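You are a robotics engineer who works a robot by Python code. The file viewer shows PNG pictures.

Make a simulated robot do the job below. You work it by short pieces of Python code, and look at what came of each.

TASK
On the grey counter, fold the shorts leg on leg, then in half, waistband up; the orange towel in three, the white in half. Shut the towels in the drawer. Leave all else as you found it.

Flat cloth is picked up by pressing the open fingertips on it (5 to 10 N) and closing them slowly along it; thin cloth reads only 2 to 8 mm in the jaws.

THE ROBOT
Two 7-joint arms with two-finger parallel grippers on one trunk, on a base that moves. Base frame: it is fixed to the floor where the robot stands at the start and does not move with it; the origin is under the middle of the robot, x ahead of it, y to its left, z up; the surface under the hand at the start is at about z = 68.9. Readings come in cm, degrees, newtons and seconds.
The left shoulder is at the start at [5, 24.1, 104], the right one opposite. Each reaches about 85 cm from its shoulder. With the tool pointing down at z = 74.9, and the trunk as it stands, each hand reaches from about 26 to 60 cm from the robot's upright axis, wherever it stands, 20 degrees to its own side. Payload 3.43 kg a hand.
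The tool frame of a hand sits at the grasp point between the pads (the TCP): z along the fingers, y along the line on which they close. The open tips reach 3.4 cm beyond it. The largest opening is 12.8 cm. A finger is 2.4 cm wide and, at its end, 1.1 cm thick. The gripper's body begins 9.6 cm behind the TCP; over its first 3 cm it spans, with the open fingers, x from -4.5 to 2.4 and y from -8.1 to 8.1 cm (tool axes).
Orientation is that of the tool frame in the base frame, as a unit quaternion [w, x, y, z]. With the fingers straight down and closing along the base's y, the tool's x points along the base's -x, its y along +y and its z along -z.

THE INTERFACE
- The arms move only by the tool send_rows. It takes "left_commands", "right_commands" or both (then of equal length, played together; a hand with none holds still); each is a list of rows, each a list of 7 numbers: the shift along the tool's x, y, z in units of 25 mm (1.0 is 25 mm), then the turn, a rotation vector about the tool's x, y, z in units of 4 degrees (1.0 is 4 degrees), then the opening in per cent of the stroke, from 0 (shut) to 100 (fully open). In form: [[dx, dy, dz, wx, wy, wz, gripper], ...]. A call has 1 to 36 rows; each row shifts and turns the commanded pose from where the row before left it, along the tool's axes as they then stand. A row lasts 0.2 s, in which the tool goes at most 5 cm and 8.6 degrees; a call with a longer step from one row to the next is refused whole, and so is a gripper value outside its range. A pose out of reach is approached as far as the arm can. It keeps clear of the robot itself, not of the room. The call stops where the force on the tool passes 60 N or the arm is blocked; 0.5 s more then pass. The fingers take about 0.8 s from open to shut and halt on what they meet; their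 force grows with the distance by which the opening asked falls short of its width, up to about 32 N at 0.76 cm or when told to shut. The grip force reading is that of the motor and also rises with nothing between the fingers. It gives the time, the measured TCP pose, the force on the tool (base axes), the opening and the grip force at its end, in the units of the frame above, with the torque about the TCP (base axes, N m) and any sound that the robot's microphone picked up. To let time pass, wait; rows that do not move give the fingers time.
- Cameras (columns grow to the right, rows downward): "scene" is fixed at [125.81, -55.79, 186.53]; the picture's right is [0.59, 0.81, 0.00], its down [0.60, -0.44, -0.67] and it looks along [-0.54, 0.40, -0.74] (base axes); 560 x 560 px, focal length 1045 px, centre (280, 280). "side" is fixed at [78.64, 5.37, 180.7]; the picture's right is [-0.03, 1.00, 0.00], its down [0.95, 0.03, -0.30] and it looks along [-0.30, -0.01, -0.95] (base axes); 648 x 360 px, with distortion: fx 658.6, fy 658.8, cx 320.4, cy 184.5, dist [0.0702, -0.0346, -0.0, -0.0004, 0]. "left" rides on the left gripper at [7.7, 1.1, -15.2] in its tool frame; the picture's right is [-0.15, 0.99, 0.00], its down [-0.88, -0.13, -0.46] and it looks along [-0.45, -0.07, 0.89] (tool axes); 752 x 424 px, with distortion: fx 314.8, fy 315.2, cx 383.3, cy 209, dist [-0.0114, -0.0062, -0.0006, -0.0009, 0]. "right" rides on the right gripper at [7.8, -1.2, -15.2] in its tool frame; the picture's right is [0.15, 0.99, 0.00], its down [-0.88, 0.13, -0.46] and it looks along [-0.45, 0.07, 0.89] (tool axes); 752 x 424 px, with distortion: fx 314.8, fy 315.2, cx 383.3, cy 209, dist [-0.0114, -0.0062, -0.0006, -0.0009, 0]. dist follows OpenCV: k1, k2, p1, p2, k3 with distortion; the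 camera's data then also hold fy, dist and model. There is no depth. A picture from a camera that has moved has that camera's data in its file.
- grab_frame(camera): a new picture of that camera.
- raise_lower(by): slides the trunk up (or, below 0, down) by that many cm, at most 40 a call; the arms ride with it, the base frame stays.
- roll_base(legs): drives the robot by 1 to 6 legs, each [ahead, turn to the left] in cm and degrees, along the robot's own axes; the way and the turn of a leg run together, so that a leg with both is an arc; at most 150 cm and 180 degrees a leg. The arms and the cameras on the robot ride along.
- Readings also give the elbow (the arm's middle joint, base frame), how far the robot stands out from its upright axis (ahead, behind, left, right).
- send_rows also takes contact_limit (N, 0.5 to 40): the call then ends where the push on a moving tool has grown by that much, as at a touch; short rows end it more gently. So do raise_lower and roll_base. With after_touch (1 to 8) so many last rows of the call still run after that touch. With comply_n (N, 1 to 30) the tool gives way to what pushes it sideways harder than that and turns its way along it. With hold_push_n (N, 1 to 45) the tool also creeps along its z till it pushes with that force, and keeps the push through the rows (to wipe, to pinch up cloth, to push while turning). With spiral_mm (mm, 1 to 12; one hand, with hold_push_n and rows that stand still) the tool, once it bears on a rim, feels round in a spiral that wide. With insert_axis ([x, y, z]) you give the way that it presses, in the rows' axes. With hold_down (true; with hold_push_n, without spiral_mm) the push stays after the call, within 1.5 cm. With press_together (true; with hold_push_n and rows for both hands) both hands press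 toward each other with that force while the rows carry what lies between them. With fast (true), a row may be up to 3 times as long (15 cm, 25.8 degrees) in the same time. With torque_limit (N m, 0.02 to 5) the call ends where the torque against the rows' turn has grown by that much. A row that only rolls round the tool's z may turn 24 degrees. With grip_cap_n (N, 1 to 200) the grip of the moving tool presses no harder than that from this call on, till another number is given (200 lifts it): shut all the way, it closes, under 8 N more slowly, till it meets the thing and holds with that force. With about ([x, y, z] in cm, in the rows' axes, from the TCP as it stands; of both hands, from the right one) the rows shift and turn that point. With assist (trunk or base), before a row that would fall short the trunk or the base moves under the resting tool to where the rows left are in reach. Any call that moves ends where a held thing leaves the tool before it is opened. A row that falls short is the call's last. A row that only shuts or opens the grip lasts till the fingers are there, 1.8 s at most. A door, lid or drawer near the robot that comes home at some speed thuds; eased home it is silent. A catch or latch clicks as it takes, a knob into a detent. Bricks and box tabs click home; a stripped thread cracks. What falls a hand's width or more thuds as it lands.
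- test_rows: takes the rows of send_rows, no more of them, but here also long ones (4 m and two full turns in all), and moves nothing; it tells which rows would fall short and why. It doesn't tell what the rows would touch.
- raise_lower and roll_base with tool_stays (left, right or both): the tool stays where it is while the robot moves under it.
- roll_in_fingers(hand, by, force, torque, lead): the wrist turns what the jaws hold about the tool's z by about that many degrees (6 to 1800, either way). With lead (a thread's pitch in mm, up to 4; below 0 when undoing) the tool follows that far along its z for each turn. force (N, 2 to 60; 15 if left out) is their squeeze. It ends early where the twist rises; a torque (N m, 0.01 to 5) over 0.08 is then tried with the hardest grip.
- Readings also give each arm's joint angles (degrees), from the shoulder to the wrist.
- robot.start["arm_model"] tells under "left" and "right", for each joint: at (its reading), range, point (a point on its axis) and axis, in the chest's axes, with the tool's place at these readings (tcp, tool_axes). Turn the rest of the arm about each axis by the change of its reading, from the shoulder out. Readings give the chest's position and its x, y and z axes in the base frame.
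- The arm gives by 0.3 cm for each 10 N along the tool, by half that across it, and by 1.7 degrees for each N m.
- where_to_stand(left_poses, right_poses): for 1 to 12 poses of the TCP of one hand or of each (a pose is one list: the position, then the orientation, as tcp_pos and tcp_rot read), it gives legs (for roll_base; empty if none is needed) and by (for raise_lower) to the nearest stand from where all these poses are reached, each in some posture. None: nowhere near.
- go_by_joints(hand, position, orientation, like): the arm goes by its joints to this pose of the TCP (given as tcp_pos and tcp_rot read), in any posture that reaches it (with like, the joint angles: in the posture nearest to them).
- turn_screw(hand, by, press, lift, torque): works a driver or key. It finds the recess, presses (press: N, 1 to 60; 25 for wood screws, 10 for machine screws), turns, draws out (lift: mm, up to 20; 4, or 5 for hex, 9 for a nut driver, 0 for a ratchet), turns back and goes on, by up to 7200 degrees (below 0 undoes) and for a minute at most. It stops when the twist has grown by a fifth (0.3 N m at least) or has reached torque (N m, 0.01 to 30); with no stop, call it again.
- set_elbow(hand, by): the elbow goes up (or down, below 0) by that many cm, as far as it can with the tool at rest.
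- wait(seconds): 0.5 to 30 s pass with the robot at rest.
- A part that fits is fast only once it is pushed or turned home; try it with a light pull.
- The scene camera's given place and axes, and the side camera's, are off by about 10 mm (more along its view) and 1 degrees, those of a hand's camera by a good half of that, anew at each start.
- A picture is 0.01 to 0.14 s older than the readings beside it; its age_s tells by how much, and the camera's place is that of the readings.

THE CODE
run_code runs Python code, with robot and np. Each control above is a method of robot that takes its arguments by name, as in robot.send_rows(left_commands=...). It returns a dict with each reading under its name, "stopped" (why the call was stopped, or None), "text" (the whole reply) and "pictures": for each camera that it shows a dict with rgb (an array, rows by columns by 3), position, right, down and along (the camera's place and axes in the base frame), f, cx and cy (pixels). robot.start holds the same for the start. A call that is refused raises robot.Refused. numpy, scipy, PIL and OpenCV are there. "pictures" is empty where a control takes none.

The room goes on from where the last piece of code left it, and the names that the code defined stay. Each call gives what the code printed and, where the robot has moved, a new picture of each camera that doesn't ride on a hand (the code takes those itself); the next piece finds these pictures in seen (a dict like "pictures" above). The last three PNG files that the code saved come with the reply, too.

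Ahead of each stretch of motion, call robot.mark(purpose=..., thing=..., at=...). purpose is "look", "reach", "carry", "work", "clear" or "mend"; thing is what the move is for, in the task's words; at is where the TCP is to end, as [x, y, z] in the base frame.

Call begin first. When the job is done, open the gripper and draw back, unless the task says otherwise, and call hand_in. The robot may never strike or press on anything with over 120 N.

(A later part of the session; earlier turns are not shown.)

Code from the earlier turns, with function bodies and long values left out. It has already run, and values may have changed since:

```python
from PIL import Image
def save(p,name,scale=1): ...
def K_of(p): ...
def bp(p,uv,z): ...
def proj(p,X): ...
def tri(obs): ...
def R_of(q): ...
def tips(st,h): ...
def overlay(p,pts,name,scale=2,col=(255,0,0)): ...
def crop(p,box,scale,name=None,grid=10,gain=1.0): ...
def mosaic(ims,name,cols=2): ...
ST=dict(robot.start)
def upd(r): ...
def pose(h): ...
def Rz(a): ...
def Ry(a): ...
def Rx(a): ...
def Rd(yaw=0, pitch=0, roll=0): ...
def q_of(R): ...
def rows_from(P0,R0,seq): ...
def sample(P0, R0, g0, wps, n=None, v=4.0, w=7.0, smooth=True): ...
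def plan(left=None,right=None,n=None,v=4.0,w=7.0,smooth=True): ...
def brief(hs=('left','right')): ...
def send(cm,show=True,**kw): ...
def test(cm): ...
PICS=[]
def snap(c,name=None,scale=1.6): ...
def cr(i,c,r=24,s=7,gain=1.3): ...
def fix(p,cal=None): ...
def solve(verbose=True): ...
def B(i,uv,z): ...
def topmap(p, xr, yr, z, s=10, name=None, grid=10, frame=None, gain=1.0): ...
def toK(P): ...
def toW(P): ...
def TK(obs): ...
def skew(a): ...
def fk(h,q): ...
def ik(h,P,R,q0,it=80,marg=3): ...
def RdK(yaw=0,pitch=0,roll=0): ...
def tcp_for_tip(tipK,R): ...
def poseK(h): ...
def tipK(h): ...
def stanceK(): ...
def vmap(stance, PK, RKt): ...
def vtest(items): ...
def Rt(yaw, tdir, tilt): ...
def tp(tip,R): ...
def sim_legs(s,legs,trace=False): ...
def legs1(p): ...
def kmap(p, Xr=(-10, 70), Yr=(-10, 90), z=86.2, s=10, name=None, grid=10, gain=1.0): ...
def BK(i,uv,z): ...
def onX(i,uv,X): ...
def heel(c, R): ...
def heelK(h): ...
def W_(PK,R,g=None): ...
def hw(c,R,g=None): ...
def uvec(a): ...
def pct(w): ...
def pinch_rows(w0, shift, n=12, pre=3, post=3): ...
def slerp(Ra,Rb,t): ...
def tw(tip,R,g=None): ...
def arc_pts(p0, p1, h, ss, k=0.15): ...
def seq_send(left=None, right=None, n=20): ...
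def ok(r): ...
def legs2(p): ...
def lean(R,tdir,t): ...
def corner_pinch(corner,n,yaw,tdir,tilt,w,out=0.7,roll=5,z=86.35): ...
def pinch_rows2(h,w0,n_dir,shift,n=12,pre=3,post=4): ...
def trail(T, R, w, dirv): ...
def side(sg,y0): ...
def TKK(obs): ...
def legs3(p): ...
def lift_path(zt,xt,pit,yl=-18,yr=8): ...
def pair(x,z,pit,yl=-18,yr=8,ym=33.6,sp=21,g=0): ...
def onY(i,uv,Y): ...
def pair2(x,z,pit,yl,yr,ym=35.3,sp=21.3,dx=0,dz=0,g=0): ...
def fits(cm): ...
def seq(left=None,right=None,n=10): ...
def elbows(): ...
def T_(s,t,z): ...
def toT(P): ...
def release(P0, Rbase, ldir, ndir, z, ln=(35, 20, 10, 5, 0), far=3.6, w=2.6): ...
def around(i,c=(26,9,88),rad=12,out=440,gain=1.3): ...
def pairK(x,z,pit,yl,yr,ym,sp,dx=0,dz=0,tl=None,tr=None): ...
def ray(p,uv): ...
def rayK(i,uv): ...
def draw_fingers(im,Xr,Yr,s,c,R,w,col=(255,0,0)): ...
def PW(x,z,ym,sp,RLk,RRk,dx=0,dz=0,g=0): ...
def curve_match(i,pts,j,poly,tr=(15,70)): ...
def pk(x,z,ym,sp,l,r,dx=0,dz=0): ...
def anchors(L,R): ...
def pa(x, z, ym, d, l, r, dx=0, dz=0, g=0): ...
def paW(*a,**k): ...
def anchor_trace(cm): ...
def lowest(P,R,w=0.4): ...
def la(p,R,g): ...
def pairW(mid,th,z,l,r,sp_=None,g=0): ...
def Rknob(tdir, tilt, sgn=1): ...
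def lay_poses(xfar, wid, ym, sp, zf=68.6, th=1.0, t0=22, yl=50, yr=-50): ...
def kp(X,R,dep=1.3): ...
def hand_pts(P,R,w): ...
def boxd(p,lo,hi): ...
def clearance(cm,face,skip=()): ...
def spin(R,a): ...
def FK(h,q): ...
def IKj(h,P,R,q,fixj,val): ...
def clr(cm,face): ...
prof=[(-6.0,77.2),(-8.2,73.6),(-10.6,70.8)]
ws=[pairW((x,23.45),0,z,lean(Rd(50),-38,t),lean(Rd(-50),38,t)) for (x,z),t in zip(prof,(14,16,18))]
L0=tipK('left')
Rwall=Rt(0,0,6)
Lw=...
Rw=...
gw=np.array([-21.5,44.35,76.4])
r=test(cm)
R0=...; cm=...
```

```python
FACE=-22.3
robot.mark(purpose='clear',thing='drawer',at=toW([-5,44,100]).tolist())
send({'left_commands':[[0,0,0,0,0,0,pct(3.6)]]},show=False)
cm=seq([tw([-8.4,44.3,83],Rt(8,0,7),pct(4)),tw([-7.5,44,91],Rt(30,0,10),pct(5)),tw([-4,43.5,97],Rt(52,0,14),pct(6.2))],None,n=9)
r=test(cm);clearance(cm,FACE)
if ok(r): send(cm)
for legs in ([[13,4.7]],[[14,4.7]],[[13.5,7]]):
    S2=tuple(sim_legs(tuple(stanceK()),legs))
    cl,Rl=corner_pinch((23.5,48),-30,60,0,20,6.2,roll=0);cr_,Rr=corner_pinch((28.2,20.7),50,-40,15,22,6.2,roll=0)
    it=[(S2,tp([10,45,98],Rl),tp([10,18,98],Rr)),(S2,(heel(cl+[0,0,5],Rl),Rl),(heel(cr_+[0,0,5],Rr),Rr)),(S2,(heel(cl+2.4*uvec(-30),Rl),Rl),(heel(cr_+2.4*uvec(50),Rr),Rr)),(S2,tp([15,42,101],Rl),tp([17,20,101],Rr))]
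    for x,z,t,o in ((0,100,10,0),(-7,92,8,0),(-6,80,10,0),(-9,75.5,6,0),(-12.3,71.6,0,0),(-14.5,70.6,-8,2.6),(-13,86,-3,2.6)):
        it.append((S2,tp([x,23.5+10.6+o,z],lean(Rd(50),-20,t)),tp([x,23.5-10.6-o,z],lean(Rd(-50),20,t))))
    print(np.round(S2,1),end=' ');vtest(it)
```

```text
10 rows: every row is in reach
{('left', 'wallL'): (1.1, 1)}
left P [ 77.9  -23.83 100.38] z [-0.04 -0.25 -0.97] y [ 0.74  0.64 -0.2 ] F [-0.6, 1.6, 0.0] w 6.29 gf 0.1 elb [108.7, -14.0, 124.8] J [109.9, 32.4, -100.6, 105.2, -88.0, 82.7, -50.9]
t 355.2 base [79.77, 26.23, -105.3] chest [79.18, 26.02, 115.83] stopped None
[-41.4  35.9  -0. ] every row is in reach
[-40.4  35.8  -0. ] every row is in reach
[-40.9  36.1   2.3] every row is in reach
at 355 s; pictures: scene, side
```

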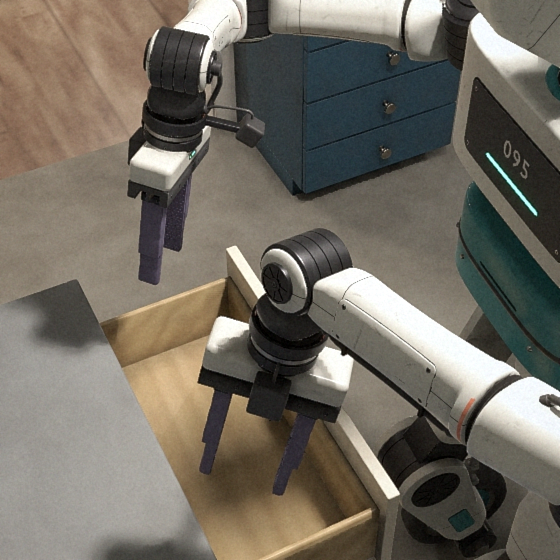

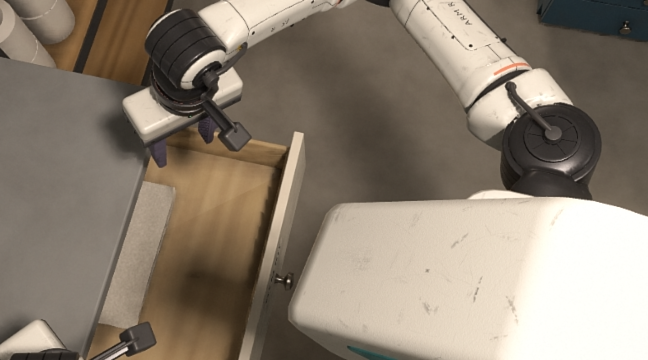

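```python
cl,Rl=corner_pinch((23.5,48),-30,60,0,20,6.2,roll=0);cr_,Rr=corner_pinch((28.2,20.7),50,-40,15,22,6.2,roll=0)
robot.mark(purpose='reach',thing='orange towel',at=toW(heel(cl,Rl)).tolist())
r=upd(robot.roll_base(legs=[[14,5.7]]));print(r['stopped'],stanceK(),tipK('left'),tipK('right'))
cm=seq([hw(cl+[-1,0,6],Rl,pct(6.2))],[hw(cr_+[-1,0,6],Rr,pct(6.2))],n=8)
if not r['stopped'] and ok(test(cm)):
    send(cm)
    a=snap('left','l.png');b=snap('right','r.png');ims=[]
    for p_,c_,R_ in ((a,cl,Rl),(b,cr_,Rr)):
        Xr=(c_[0]-8,c_[0]+8);Yr=(c_[1]-8,c_[1]+8)
        im=kmap(p_,Xr,Yr,86.8,36,None,2,1.3);draw_fingers(im,Xr,Yr,36,c_,R_,6.2);ims.append(im)
    mosaic(ims,'m.png')
```

```text
None [-40.66  35.59   0.67] [ 8.62 47.87 97.04] [ 7.65 15.86 95.96]
8 rows: every row is in reach
left P [ 76.58 -52.93  95.72] z [-0.06 -0.34 -0.94] y [ 0.64  0.71 -0.29] F [-1.1, -0.4, -1.2] w 6.29 gf 0.0 elb [102.1, -27.1, 120.0] J [98.7, 19.2, -101.4, 67.4, -94.3, 72.0, -70.6]
right P [ 49.85 -52.43  95.78] z [ 0.03 -0.37 -0.93] y [ 0.63 -0.71  0.3 ] F [0.0, -0.3, 0.5] w 6.29 gf 0.1 elb [38.6, -16.0, 112.3] J [81.7, 18.0, -67.7, 56.1, -115.4, 81.0, -105.0]
t 359.1 base [76.43, 12.79, -99.9] chest [76.17, 12.69, 115.83] stopped None
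pic 171 left
pic 172 right
at 359 s; pictures: scene, side, l.png, r.png, m.png
```

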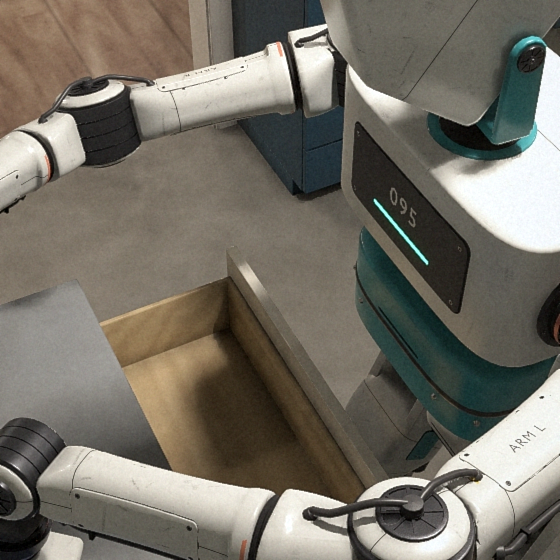

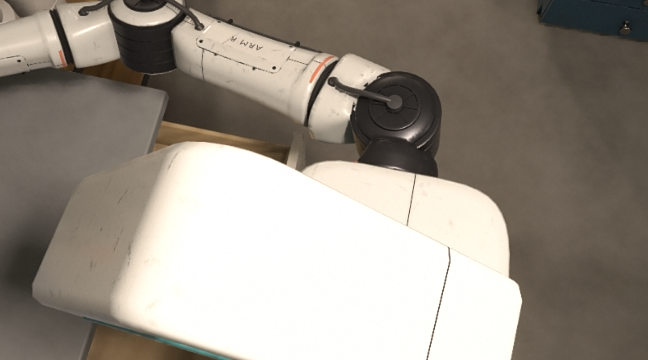

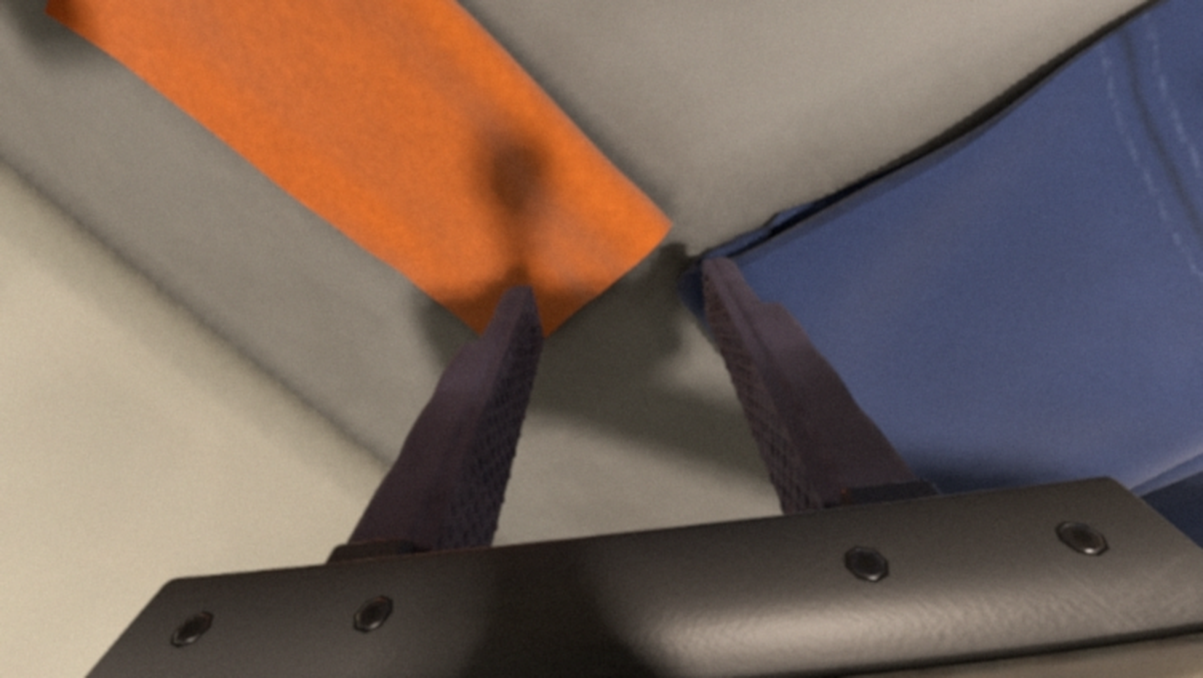

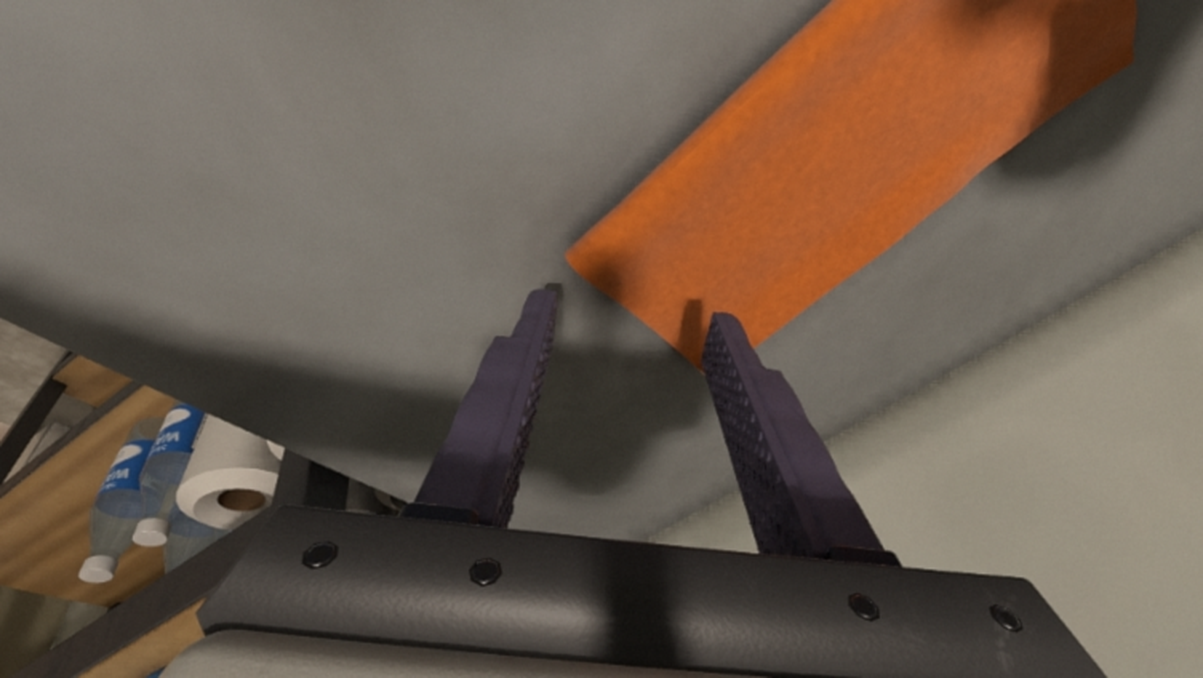

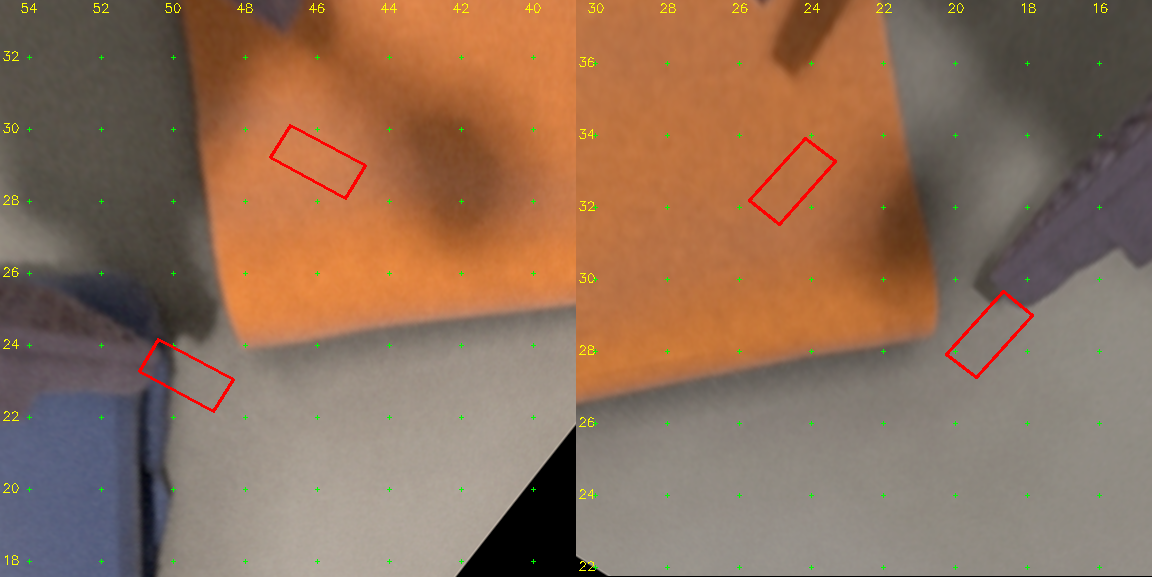

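```python
mosaic([crop(PICS[101],(450,110,560,320),4.5,grid=20,gain=2.0),crop(PICS[104],(80,0,190,210),4.5,grid=20,gain=2.6),crop(PICS[96+0],(0,0,110,210),1,grid=0)*0],'m.png',2)
print([BK(101,uv,86.6) for uv in ((497,140),(490,175),(478,230),(470,285))])
```

```text
[array([28.9 , 20.84, 86.6 ]), array([31.16, 21.22, 86.6 ]), array([35.59, 21.9 , 86.6 ]), array([41.57, 23.17, 86.6 ])]
at 359 s; pictures: m.png
```

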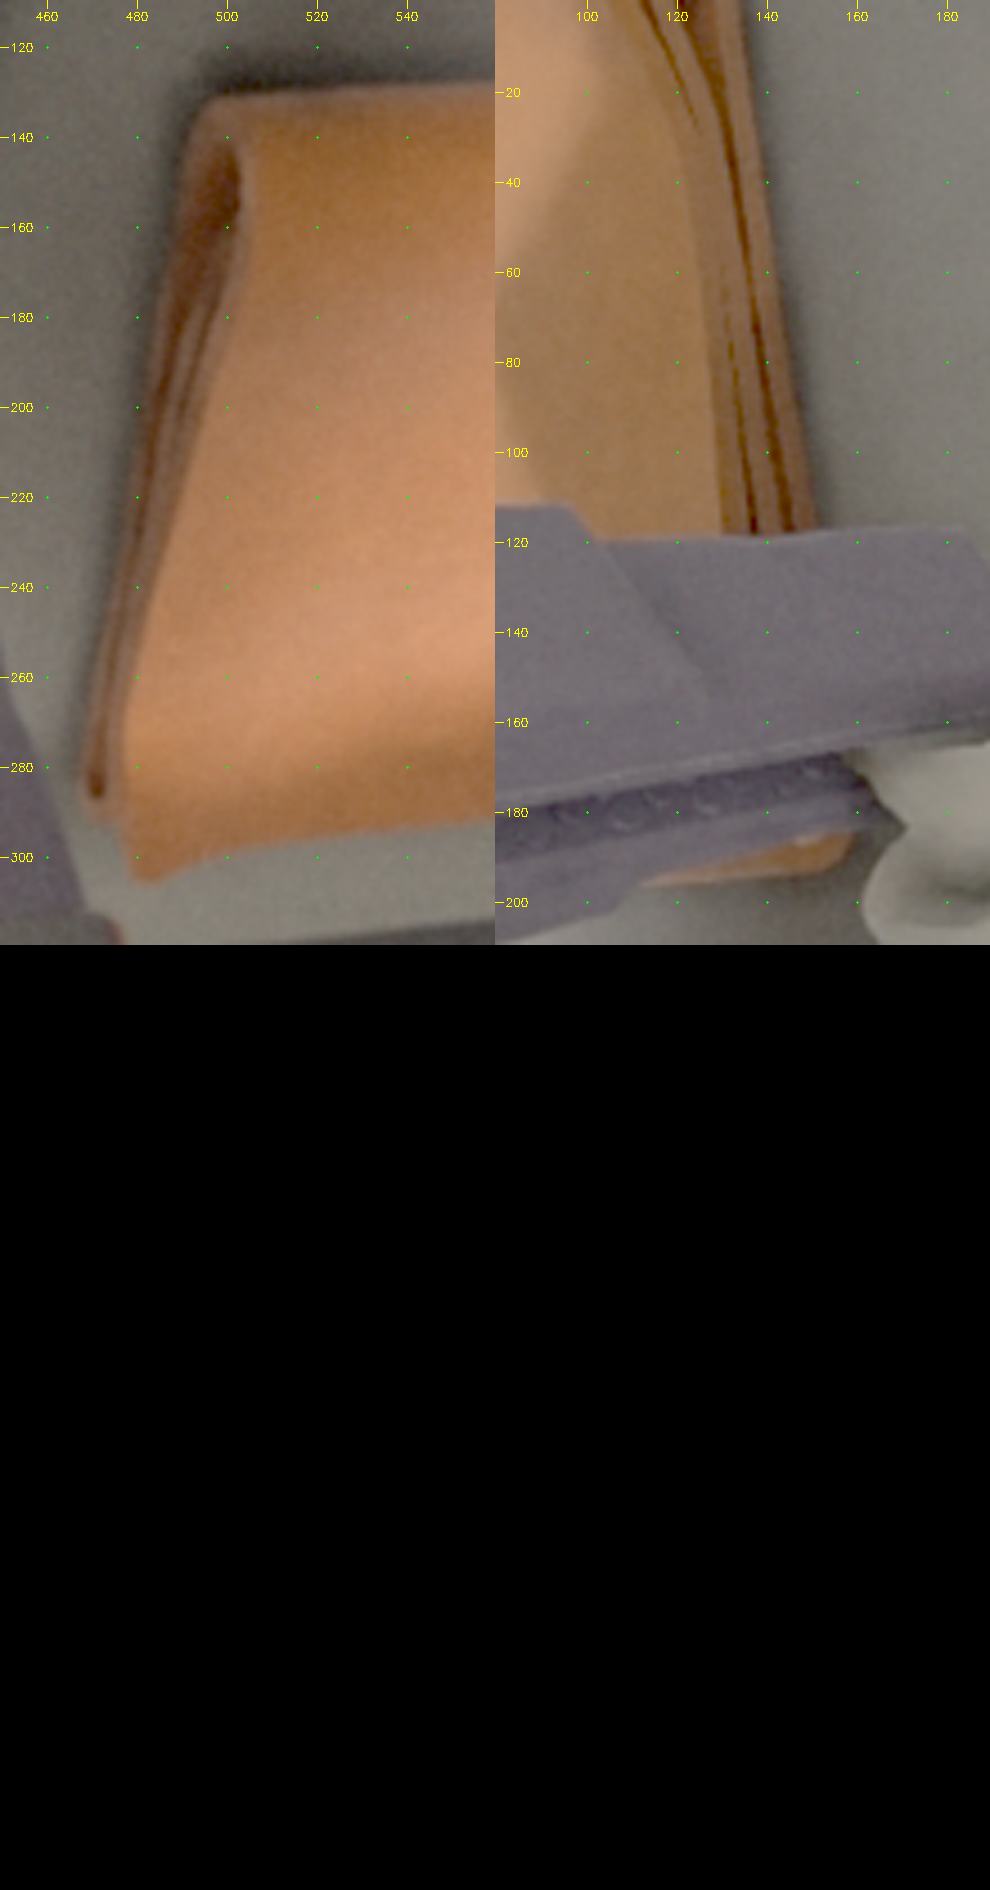

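```python
def cp2(corner,n,yaw,pdir,ptilt,roll,w,side=0,out=0.55,z=86.9):
    # centre of the fingertips on the corner's diagonal
    R=lean(Rt(yaw,pdir,ptilt),n,roll);c=np.array([corner[0],corner[1],z])+uvec(n)*(w/2-out)+side*uvec(n+90);return c,R
S_=tuple(stanceK())
for pl,pr in ((10,14),(12,18),(14,22)):
    cl,Rl=cp2((23.85,48.1),-28,62,62,pl,11.5,6.5,side=0.1);cr_,Rr=cp2((28.35,20.55),48,-42,-42,pr,12,6.5,side=-0.4)
    print(pl,pr,end=' ');vtest([(S_,tp(cl,Rl),tp(cr_,Rr)),(S_,tp(cl+2.3*uvec(-28),Rl),tp(cr_+2.3*uvec(48),Rr)),(S_,tp(cl+3.3*uvec(-28),Rl),tp(cr_+2.3*uvec(48)+[1,0,0],Rr))])
```

```text
10 14 every row is in reach
12 18 every row is in reach
14 22 every row is in reach
at 359 s; pictures: scene, side
```

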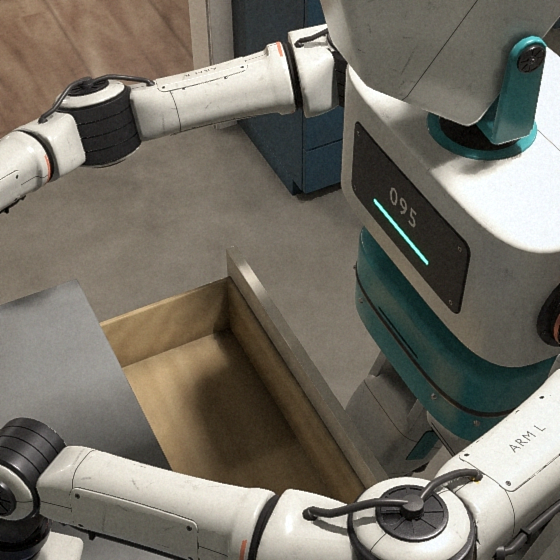

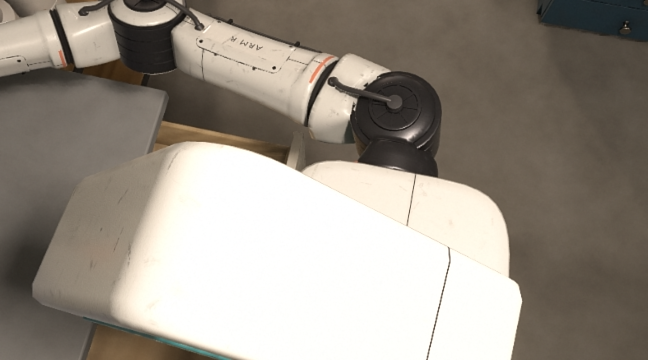

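```python
cl,Rl=cp2((23.85,48.1),-28,62,62,8,11.5,6.5,side=-0.45,z=86.8);cr_,Rr=cp2((28.35,20.55),48,-42,-42,14,12,6.5,side=-0.3,z=86.9)
cm=seq([tw(cl+[0,0,3],Rl,pct(6.5)),tw(cl+[0,0,1.6],Rl,pct(6.5))],[tw(cr_+[0,0,3],Rr,pct(6.5)),tw(cr_+[0,0,1.6],Rr,pct(6.5))],n=6)
if ok(test(cm)):
    robot.mark(purpose='reach',thing='orange towel',at=tw(cl,Rl)[0].tolist())
    send(cm,show=False)
    send(seq([tw(cl,Rl,pct(6.5))],[tw(cr_,Rr,pct(6.5))],n=4),contact_limit=7)
    print(tipK('left'),tipK('right'))
    a=snap('left','l.png');b=snap('right','r.png')
```

```text
6 rows: every row is in reach
left P [ 74.93 -53.89  90.32] z [-0.01 -0.24 -0.97] y [ 0.61  0.77 -0.2 ] F [-0.3, 0.4, 1.2] w 6.58 gf 0.0 elb [96.5, -27.4, 116.6] J [92.1, 9.1, -101.6, 49.1, -91.3, 73.5, -76.2]
right P [ 50.69 -53.5   90.42] z [-0.07 -0.31 -0.95] y [ 0.59 -0.78  0.21] F [-0.2, -2.4, 5.8] w 6.58 gf 0.1 elb [43.3, -17.6, 111.4] J [80.5, 9.0, -72.3, 42.5, -118.9, 78.5, -103.7]
t 361.9 base [76.43, 12.79, -99.9] chest [76.19, 12.77, 115.85] stopped None
[26.02 46.44 87.02] [30.37 22.4  87.2 ]
pic 173 left
pic 174 right
at 362 s; pictures: scene, side, l.png, r.png
```

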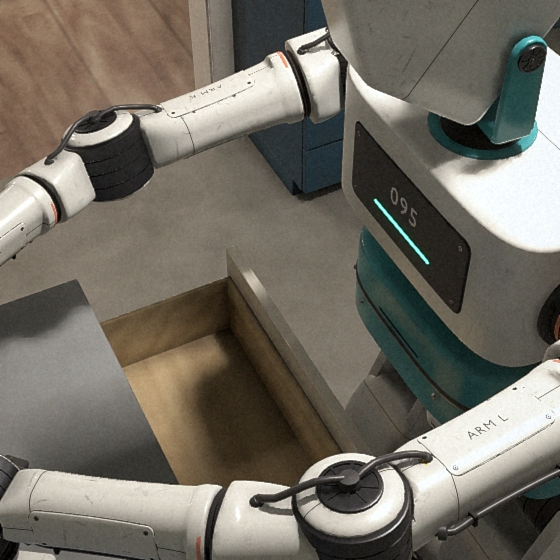

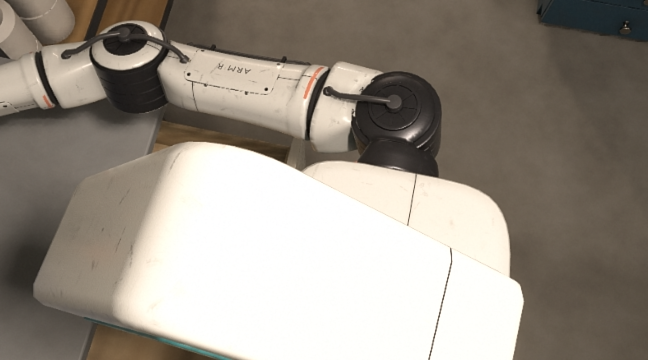

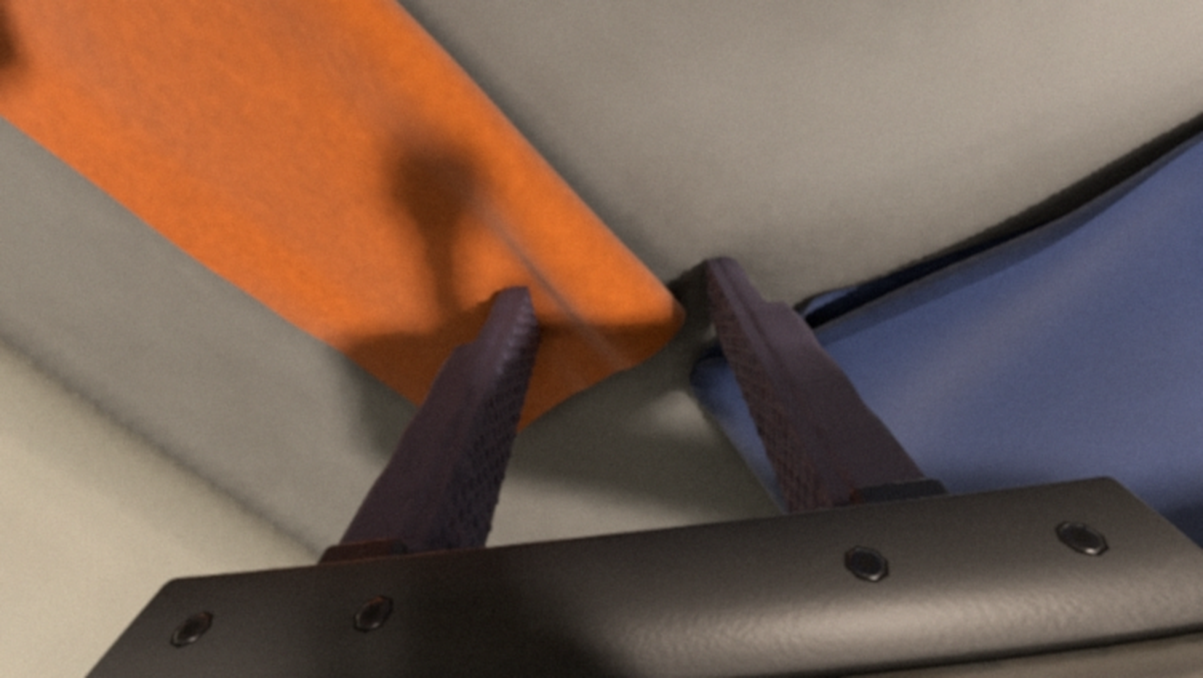

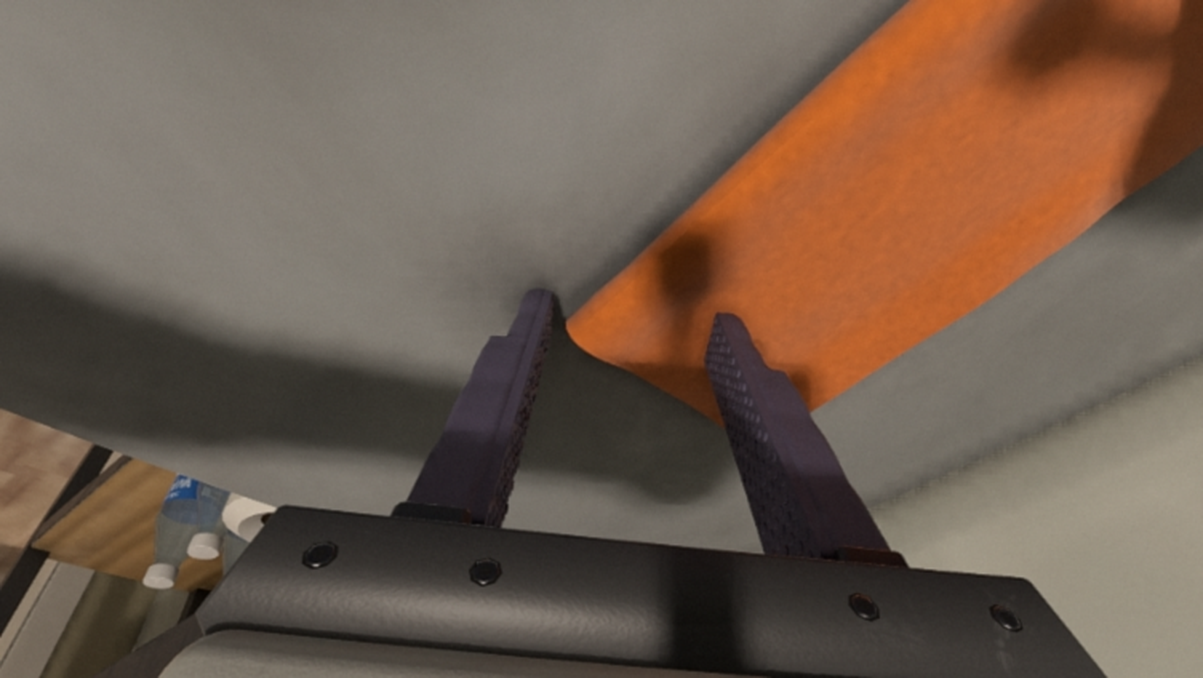

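```python
cm={'left_commands':pinch_rows2('left',6.5,-28,2.3,n=11,pre=2,post=5),'right_commands':pinch_rows2('right',6.5,48,2.2,n=11,pre=2,post=5)}
if ok(test(cm)):
    send(cm,hold_push_n=6)
    print(tipK('left'),tipK('right'))
    a=snap('left','l.png');b=snap('right','r.png')
```

```text
18 rows: every row is in reach
left P [ 73.43 -55.76  90.16] z [-0.02 -0.24 -0.97] y [ 0.61  0.77 -0.2 ] F [0.2, 1.9, 5.8] w 0.77 gf 30.4 elb [92.49, -26.8, 115.6] J [90.3, 1.6, -100.5, 34.4, -90.1, 73.5, -83.5]
right P [ 51.97 -55.31  90.21] z [-0.07 -0.31 -0.95] y [ 0.59 -0.78  0.21] F [-1.5, 2.2, 4.9] w 0.84 gf 14.1 elb [47.5, -18.6, 112.4] J [82.5, 0.9, -72.1, 27.7, -118.1, 75.0, -109.6]
t 366.1 base [76.43, 12.79, -99.9] chest [76.18, 12.85, 115.83] stopped None
[28.15 45.3  86.86] [31.92 23.99 86.99]
pic 175 left
pic 176 right
at 366 s; pictures: scene, side, l.png, r.png
```

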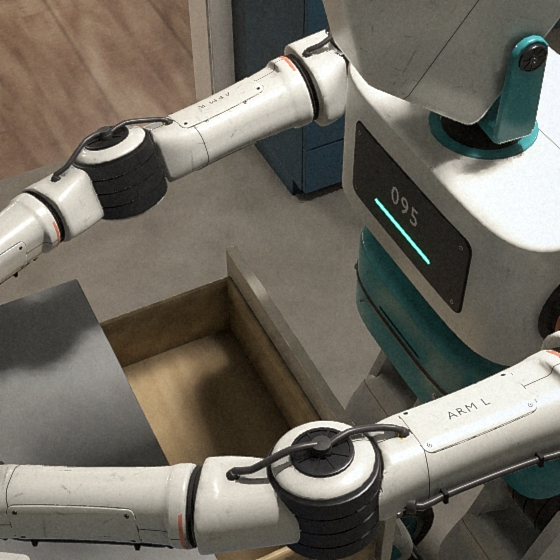

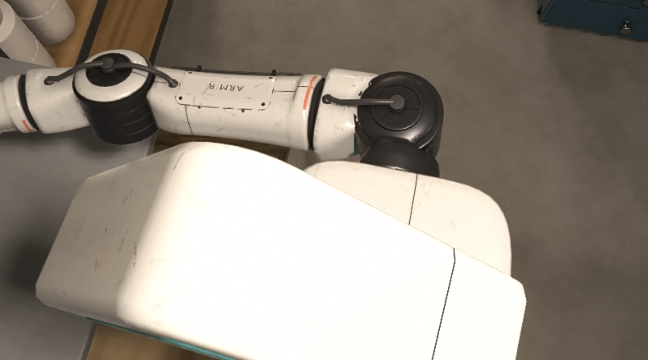

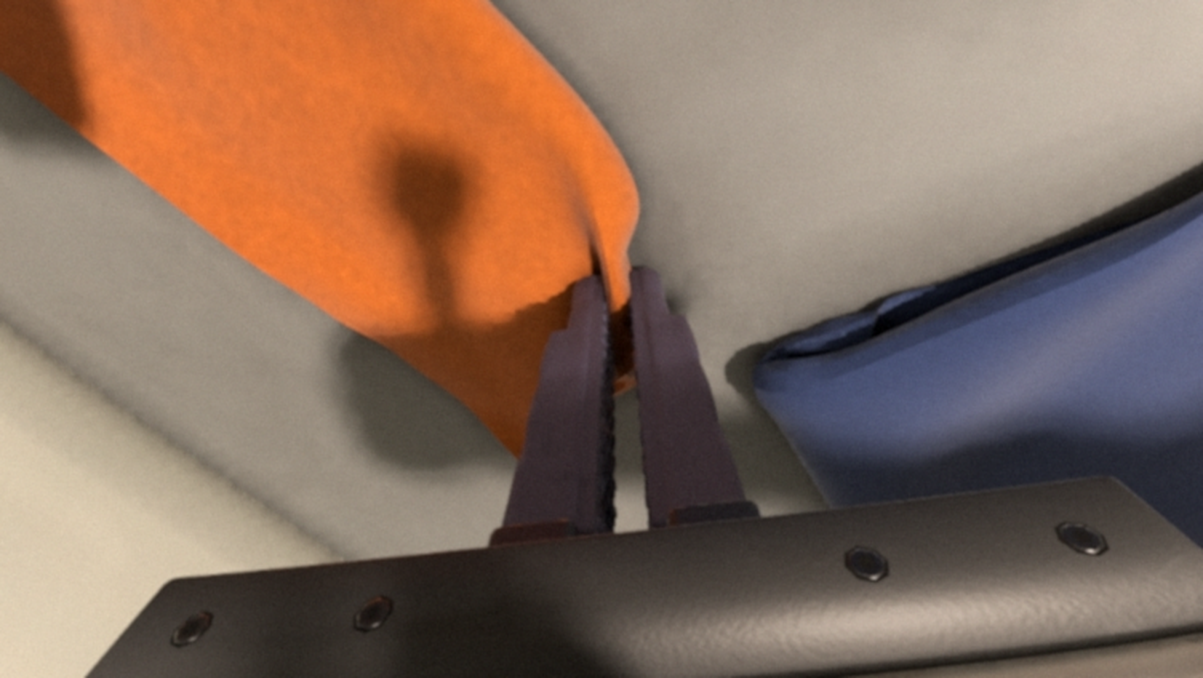

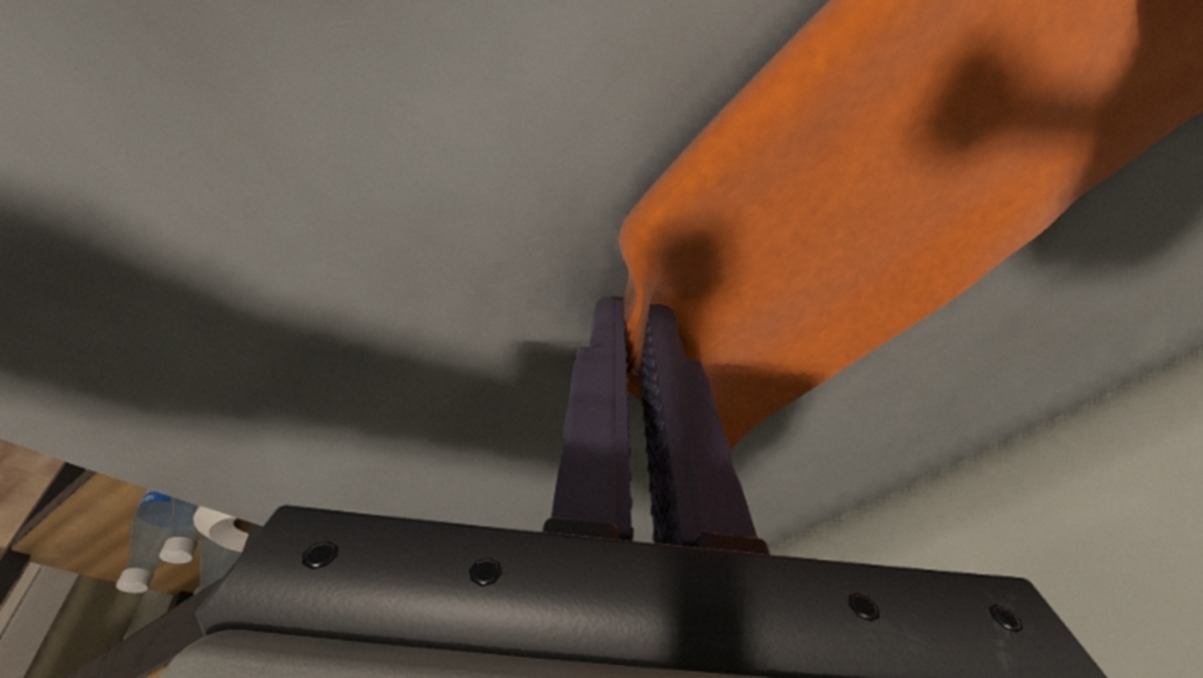

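```python
gL,gR=tipK('left'),tipK('right');sp=np.linalg.norm((gL-gR)[:2])-0.25;mid0=(gL+gR)[:2]/2;th0=np.degrees(np.arctan2(*(gL-gR)[[1,0]]))-90;print(sp,mid0,th0)
RL0=poseK('left')[1];RR0=poseK('right')[1]
RLc=lean(Rd(52),-25,24);RRc=lean(Rd(-52),25,24)
prof=[(mid0+[-0.6,-0.1],th0,90.5,0.3),(mid0+[-4,-1.2],8,95.5,0.7),((17,29),3,98.5,1),((8,25),0,99,1)]
ws=[pairW(m,t,z,slerp(RL0,RLc,k),slerp(RR0,RRc,k)) for m,t,z,k in prof]
cm=seq([w[0] for w in ws],[w[1] for w in ws],n=17)
if ok(test(cm)):
    robot.mark(purpose='carry',thing='orange towel',at=toW([-12.4,34,75]).tolist())
    send(cm);print(tipK('left'),tipK('right'))
    a=snap('left','l.png');b=snap('right','r.png');c=snap('scene')
    Image.fromarray(crop(c,(0,280,220,560),3.6,grid=20,gain=1.3)).save('a.png')
```

```text
21.39174873315043 [30.03 34.65] 10.02310121518505
17 rows: every row is in reach
left P [ 68.41 -33.94 101.71] z [-0.23 -0.33 -0.92] y [ 0.7   0.59 -0.39] F [-2.4, 1.0, -2.8] w 0.74 gf 29.7 elb [103.9, -25.9, 124.6] J [107.5, 22.3, -95.6, 106.5, -94.6, 74.5, -42.2]
right P [ 46.24 -29.94 101.9 ] z [ 0.1  -0.39 -0.92] y [ 0.44 -0.81  0.39] F [-0.8, 0.0, 0.1] w 0.79 gf 13.3 elb [23.9, -1.5, 111.7] J [73.5, 56.3, -54.8, 118.9, -101.4, 93.1, -70.2]
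t 369.9 base [76.43, 12.79, -99.9] chest [76.16, 12.69, 115.88] stopped None
[ 8.04 35.7  98.6 ] [ 8.18 14.33 98.79]
pic 177 left
pic 178 right
pic 179 scene
at 371 s; pictures: scene, side, l.png, r.png, a.png
```

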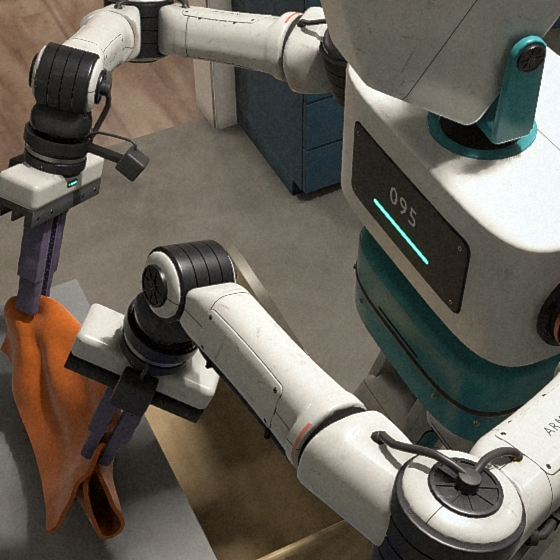

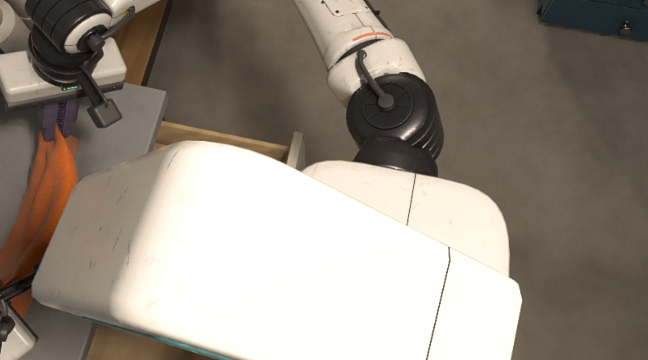

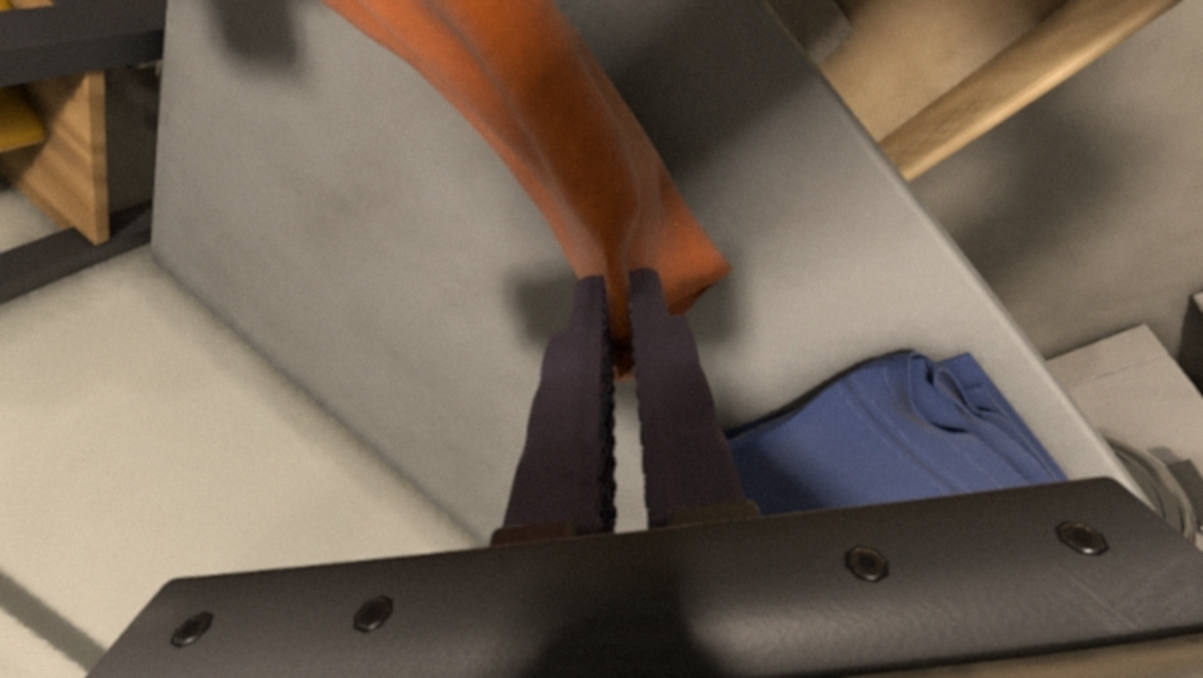

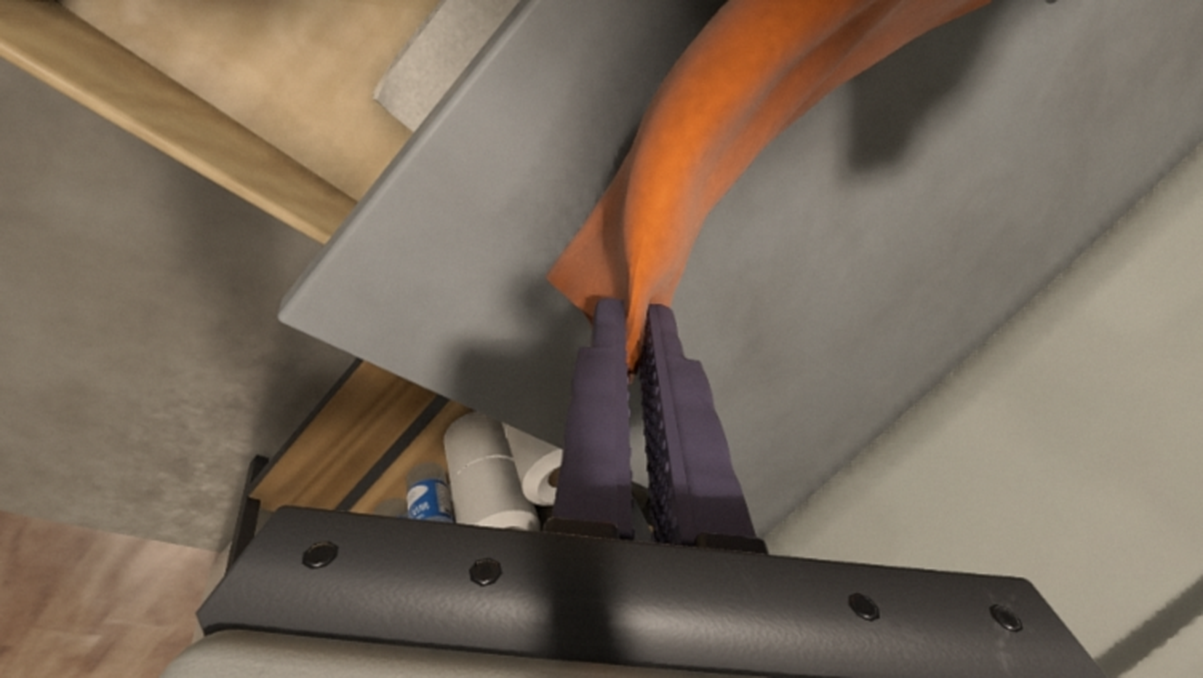

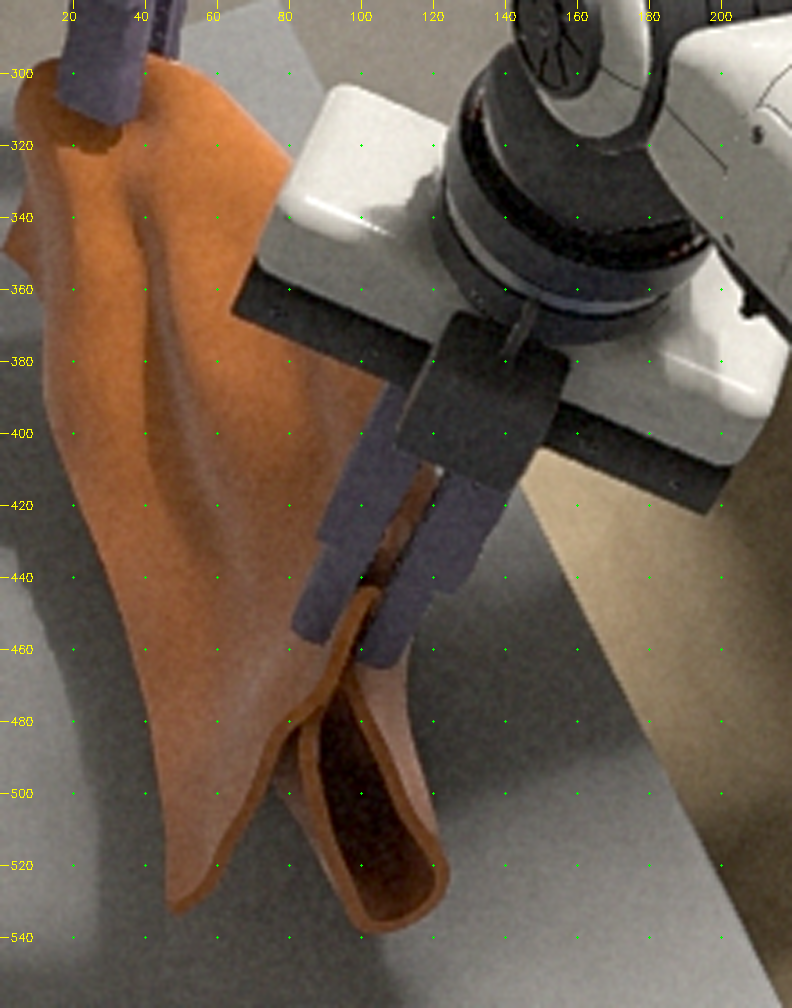

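```python
a=snap('left');b=snap('right');c=snap('scene')
mosaic([crop(c,(0,400,160,560),4,grid=20,gain=1.3),crop(a,(360,110,520,270),4,grid=20,gain=1.3),crop(b,(300,110,460,270),4,grid=20,gain=1.3)],'a.png',2)
for nm,uv in (('loopnear',(123,522)),('loopfar',(100,537)),('flap',(48,532))):
    print(nm,onY(c['id'],np.array(uv,float),38.9))
print(onY(a['id'],np.array((731,268))/1.6,38.9),onY(b['id'],np.array((548,278))/1.6,11.1))
```

```text
pic 180 left
pic 181 right
pic 182 scene
loopnear [ 7.63 38.9  89.59]
loopfar [10.29 38.9  88.61]
flap [15.04 38.9  93.47]
[ 6.59 38.9  92.43] [12.17 11.1  83.98]
at 371 s; pictures: a.png
```

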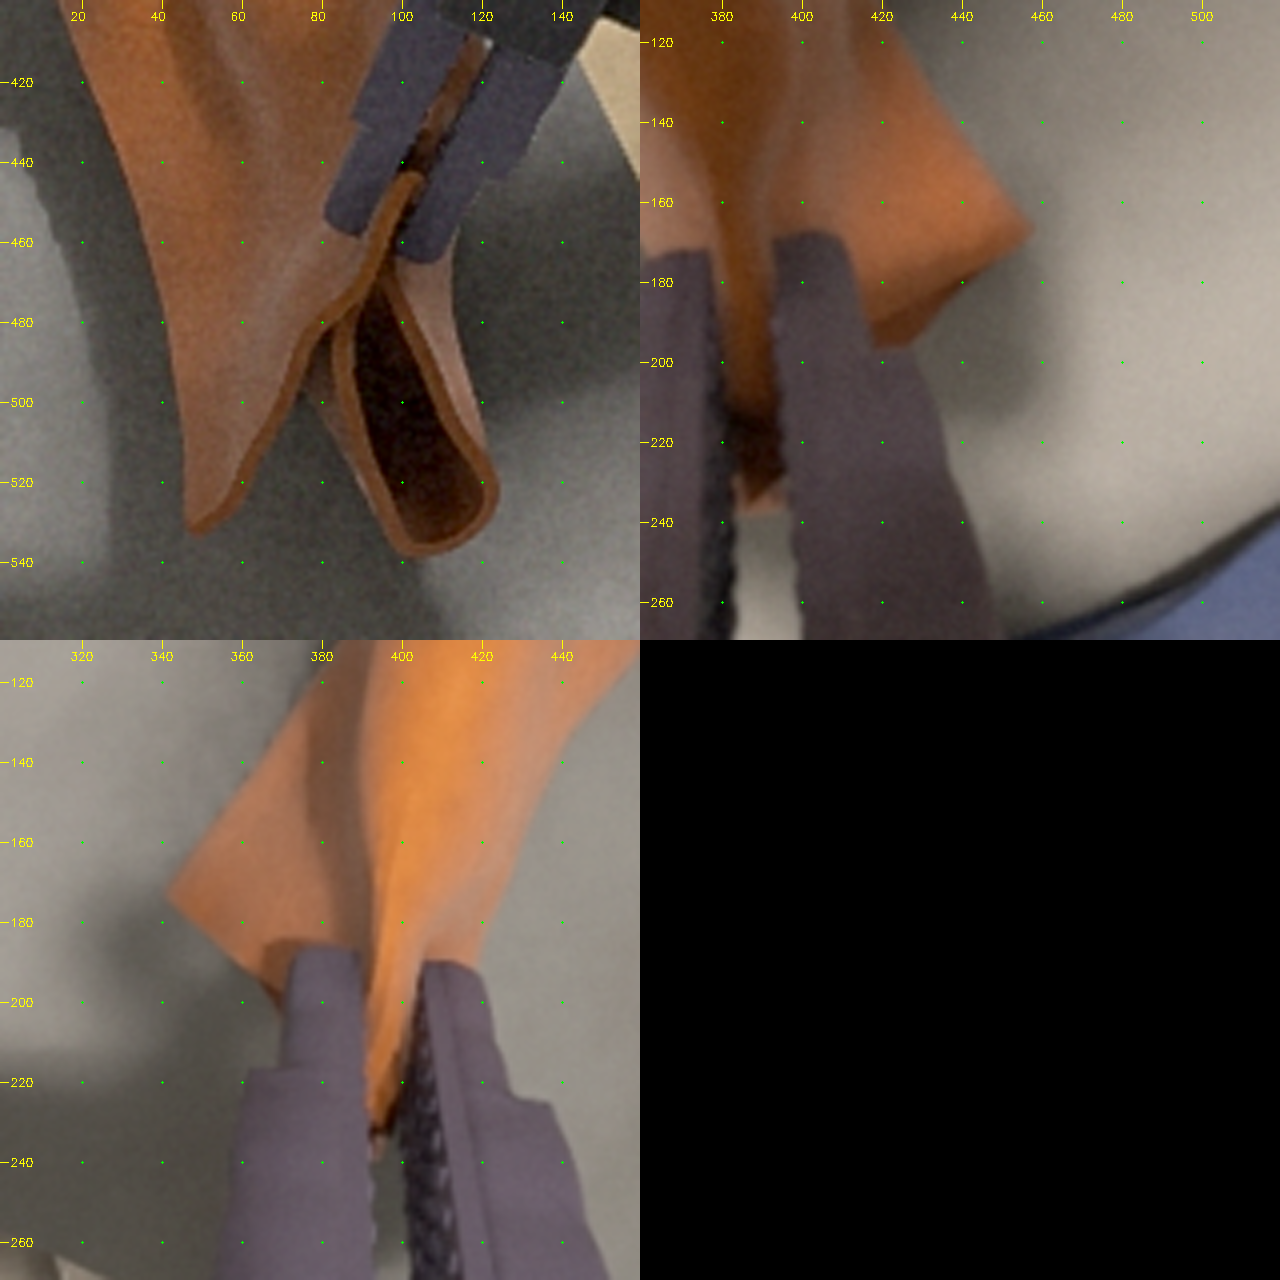

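```python
def RR2(t,d=25,yaw=51): return lean(Rd(yaw),-d,t),lean(Rd(-yaw),d,t)
prof=[(-2,98,24,17),(-8,92.5,23.5,9),(-8.4,84,23.5,9),(-5.5,81.2,23.5,14),(-3.2,80.4,23.5,19)]
prof2=[(-3.8,78.6,23.5,19),(-6.4,76,23.5,13),(-9.6,73.4,23.5,6),(-12.6,71.6,23.5,-1)]
ws=[pairW((x,y),0,z,*RR2(t)) for x,z,y,t in prof]
ws2=[pairW((x,y),0,z,*RR2(t)) for x,z,y,t in prof2]
cmall=seq([w[0] for w in ws+ws2],[w[1] for w in ws+ws2],n=30)
r=test(cmall);clearance(cmall,FACE)
```

```text
30 rows: every row is in reach
{('left', 'panel'): (1.9, 30), ('left', 'front'): (4.4, 30), ('left', 'slab'): (2.1, 17), ('left', 'floor'): (3.0, 30), ('right', 'panel'): (1.9, 30), ('right', 'front'): (4.4, 30), ('right', 'slab'): (2.1, 17), ('right', 'floor'): (3.0, 30)}
at 371 s; pictures: scene, side
```

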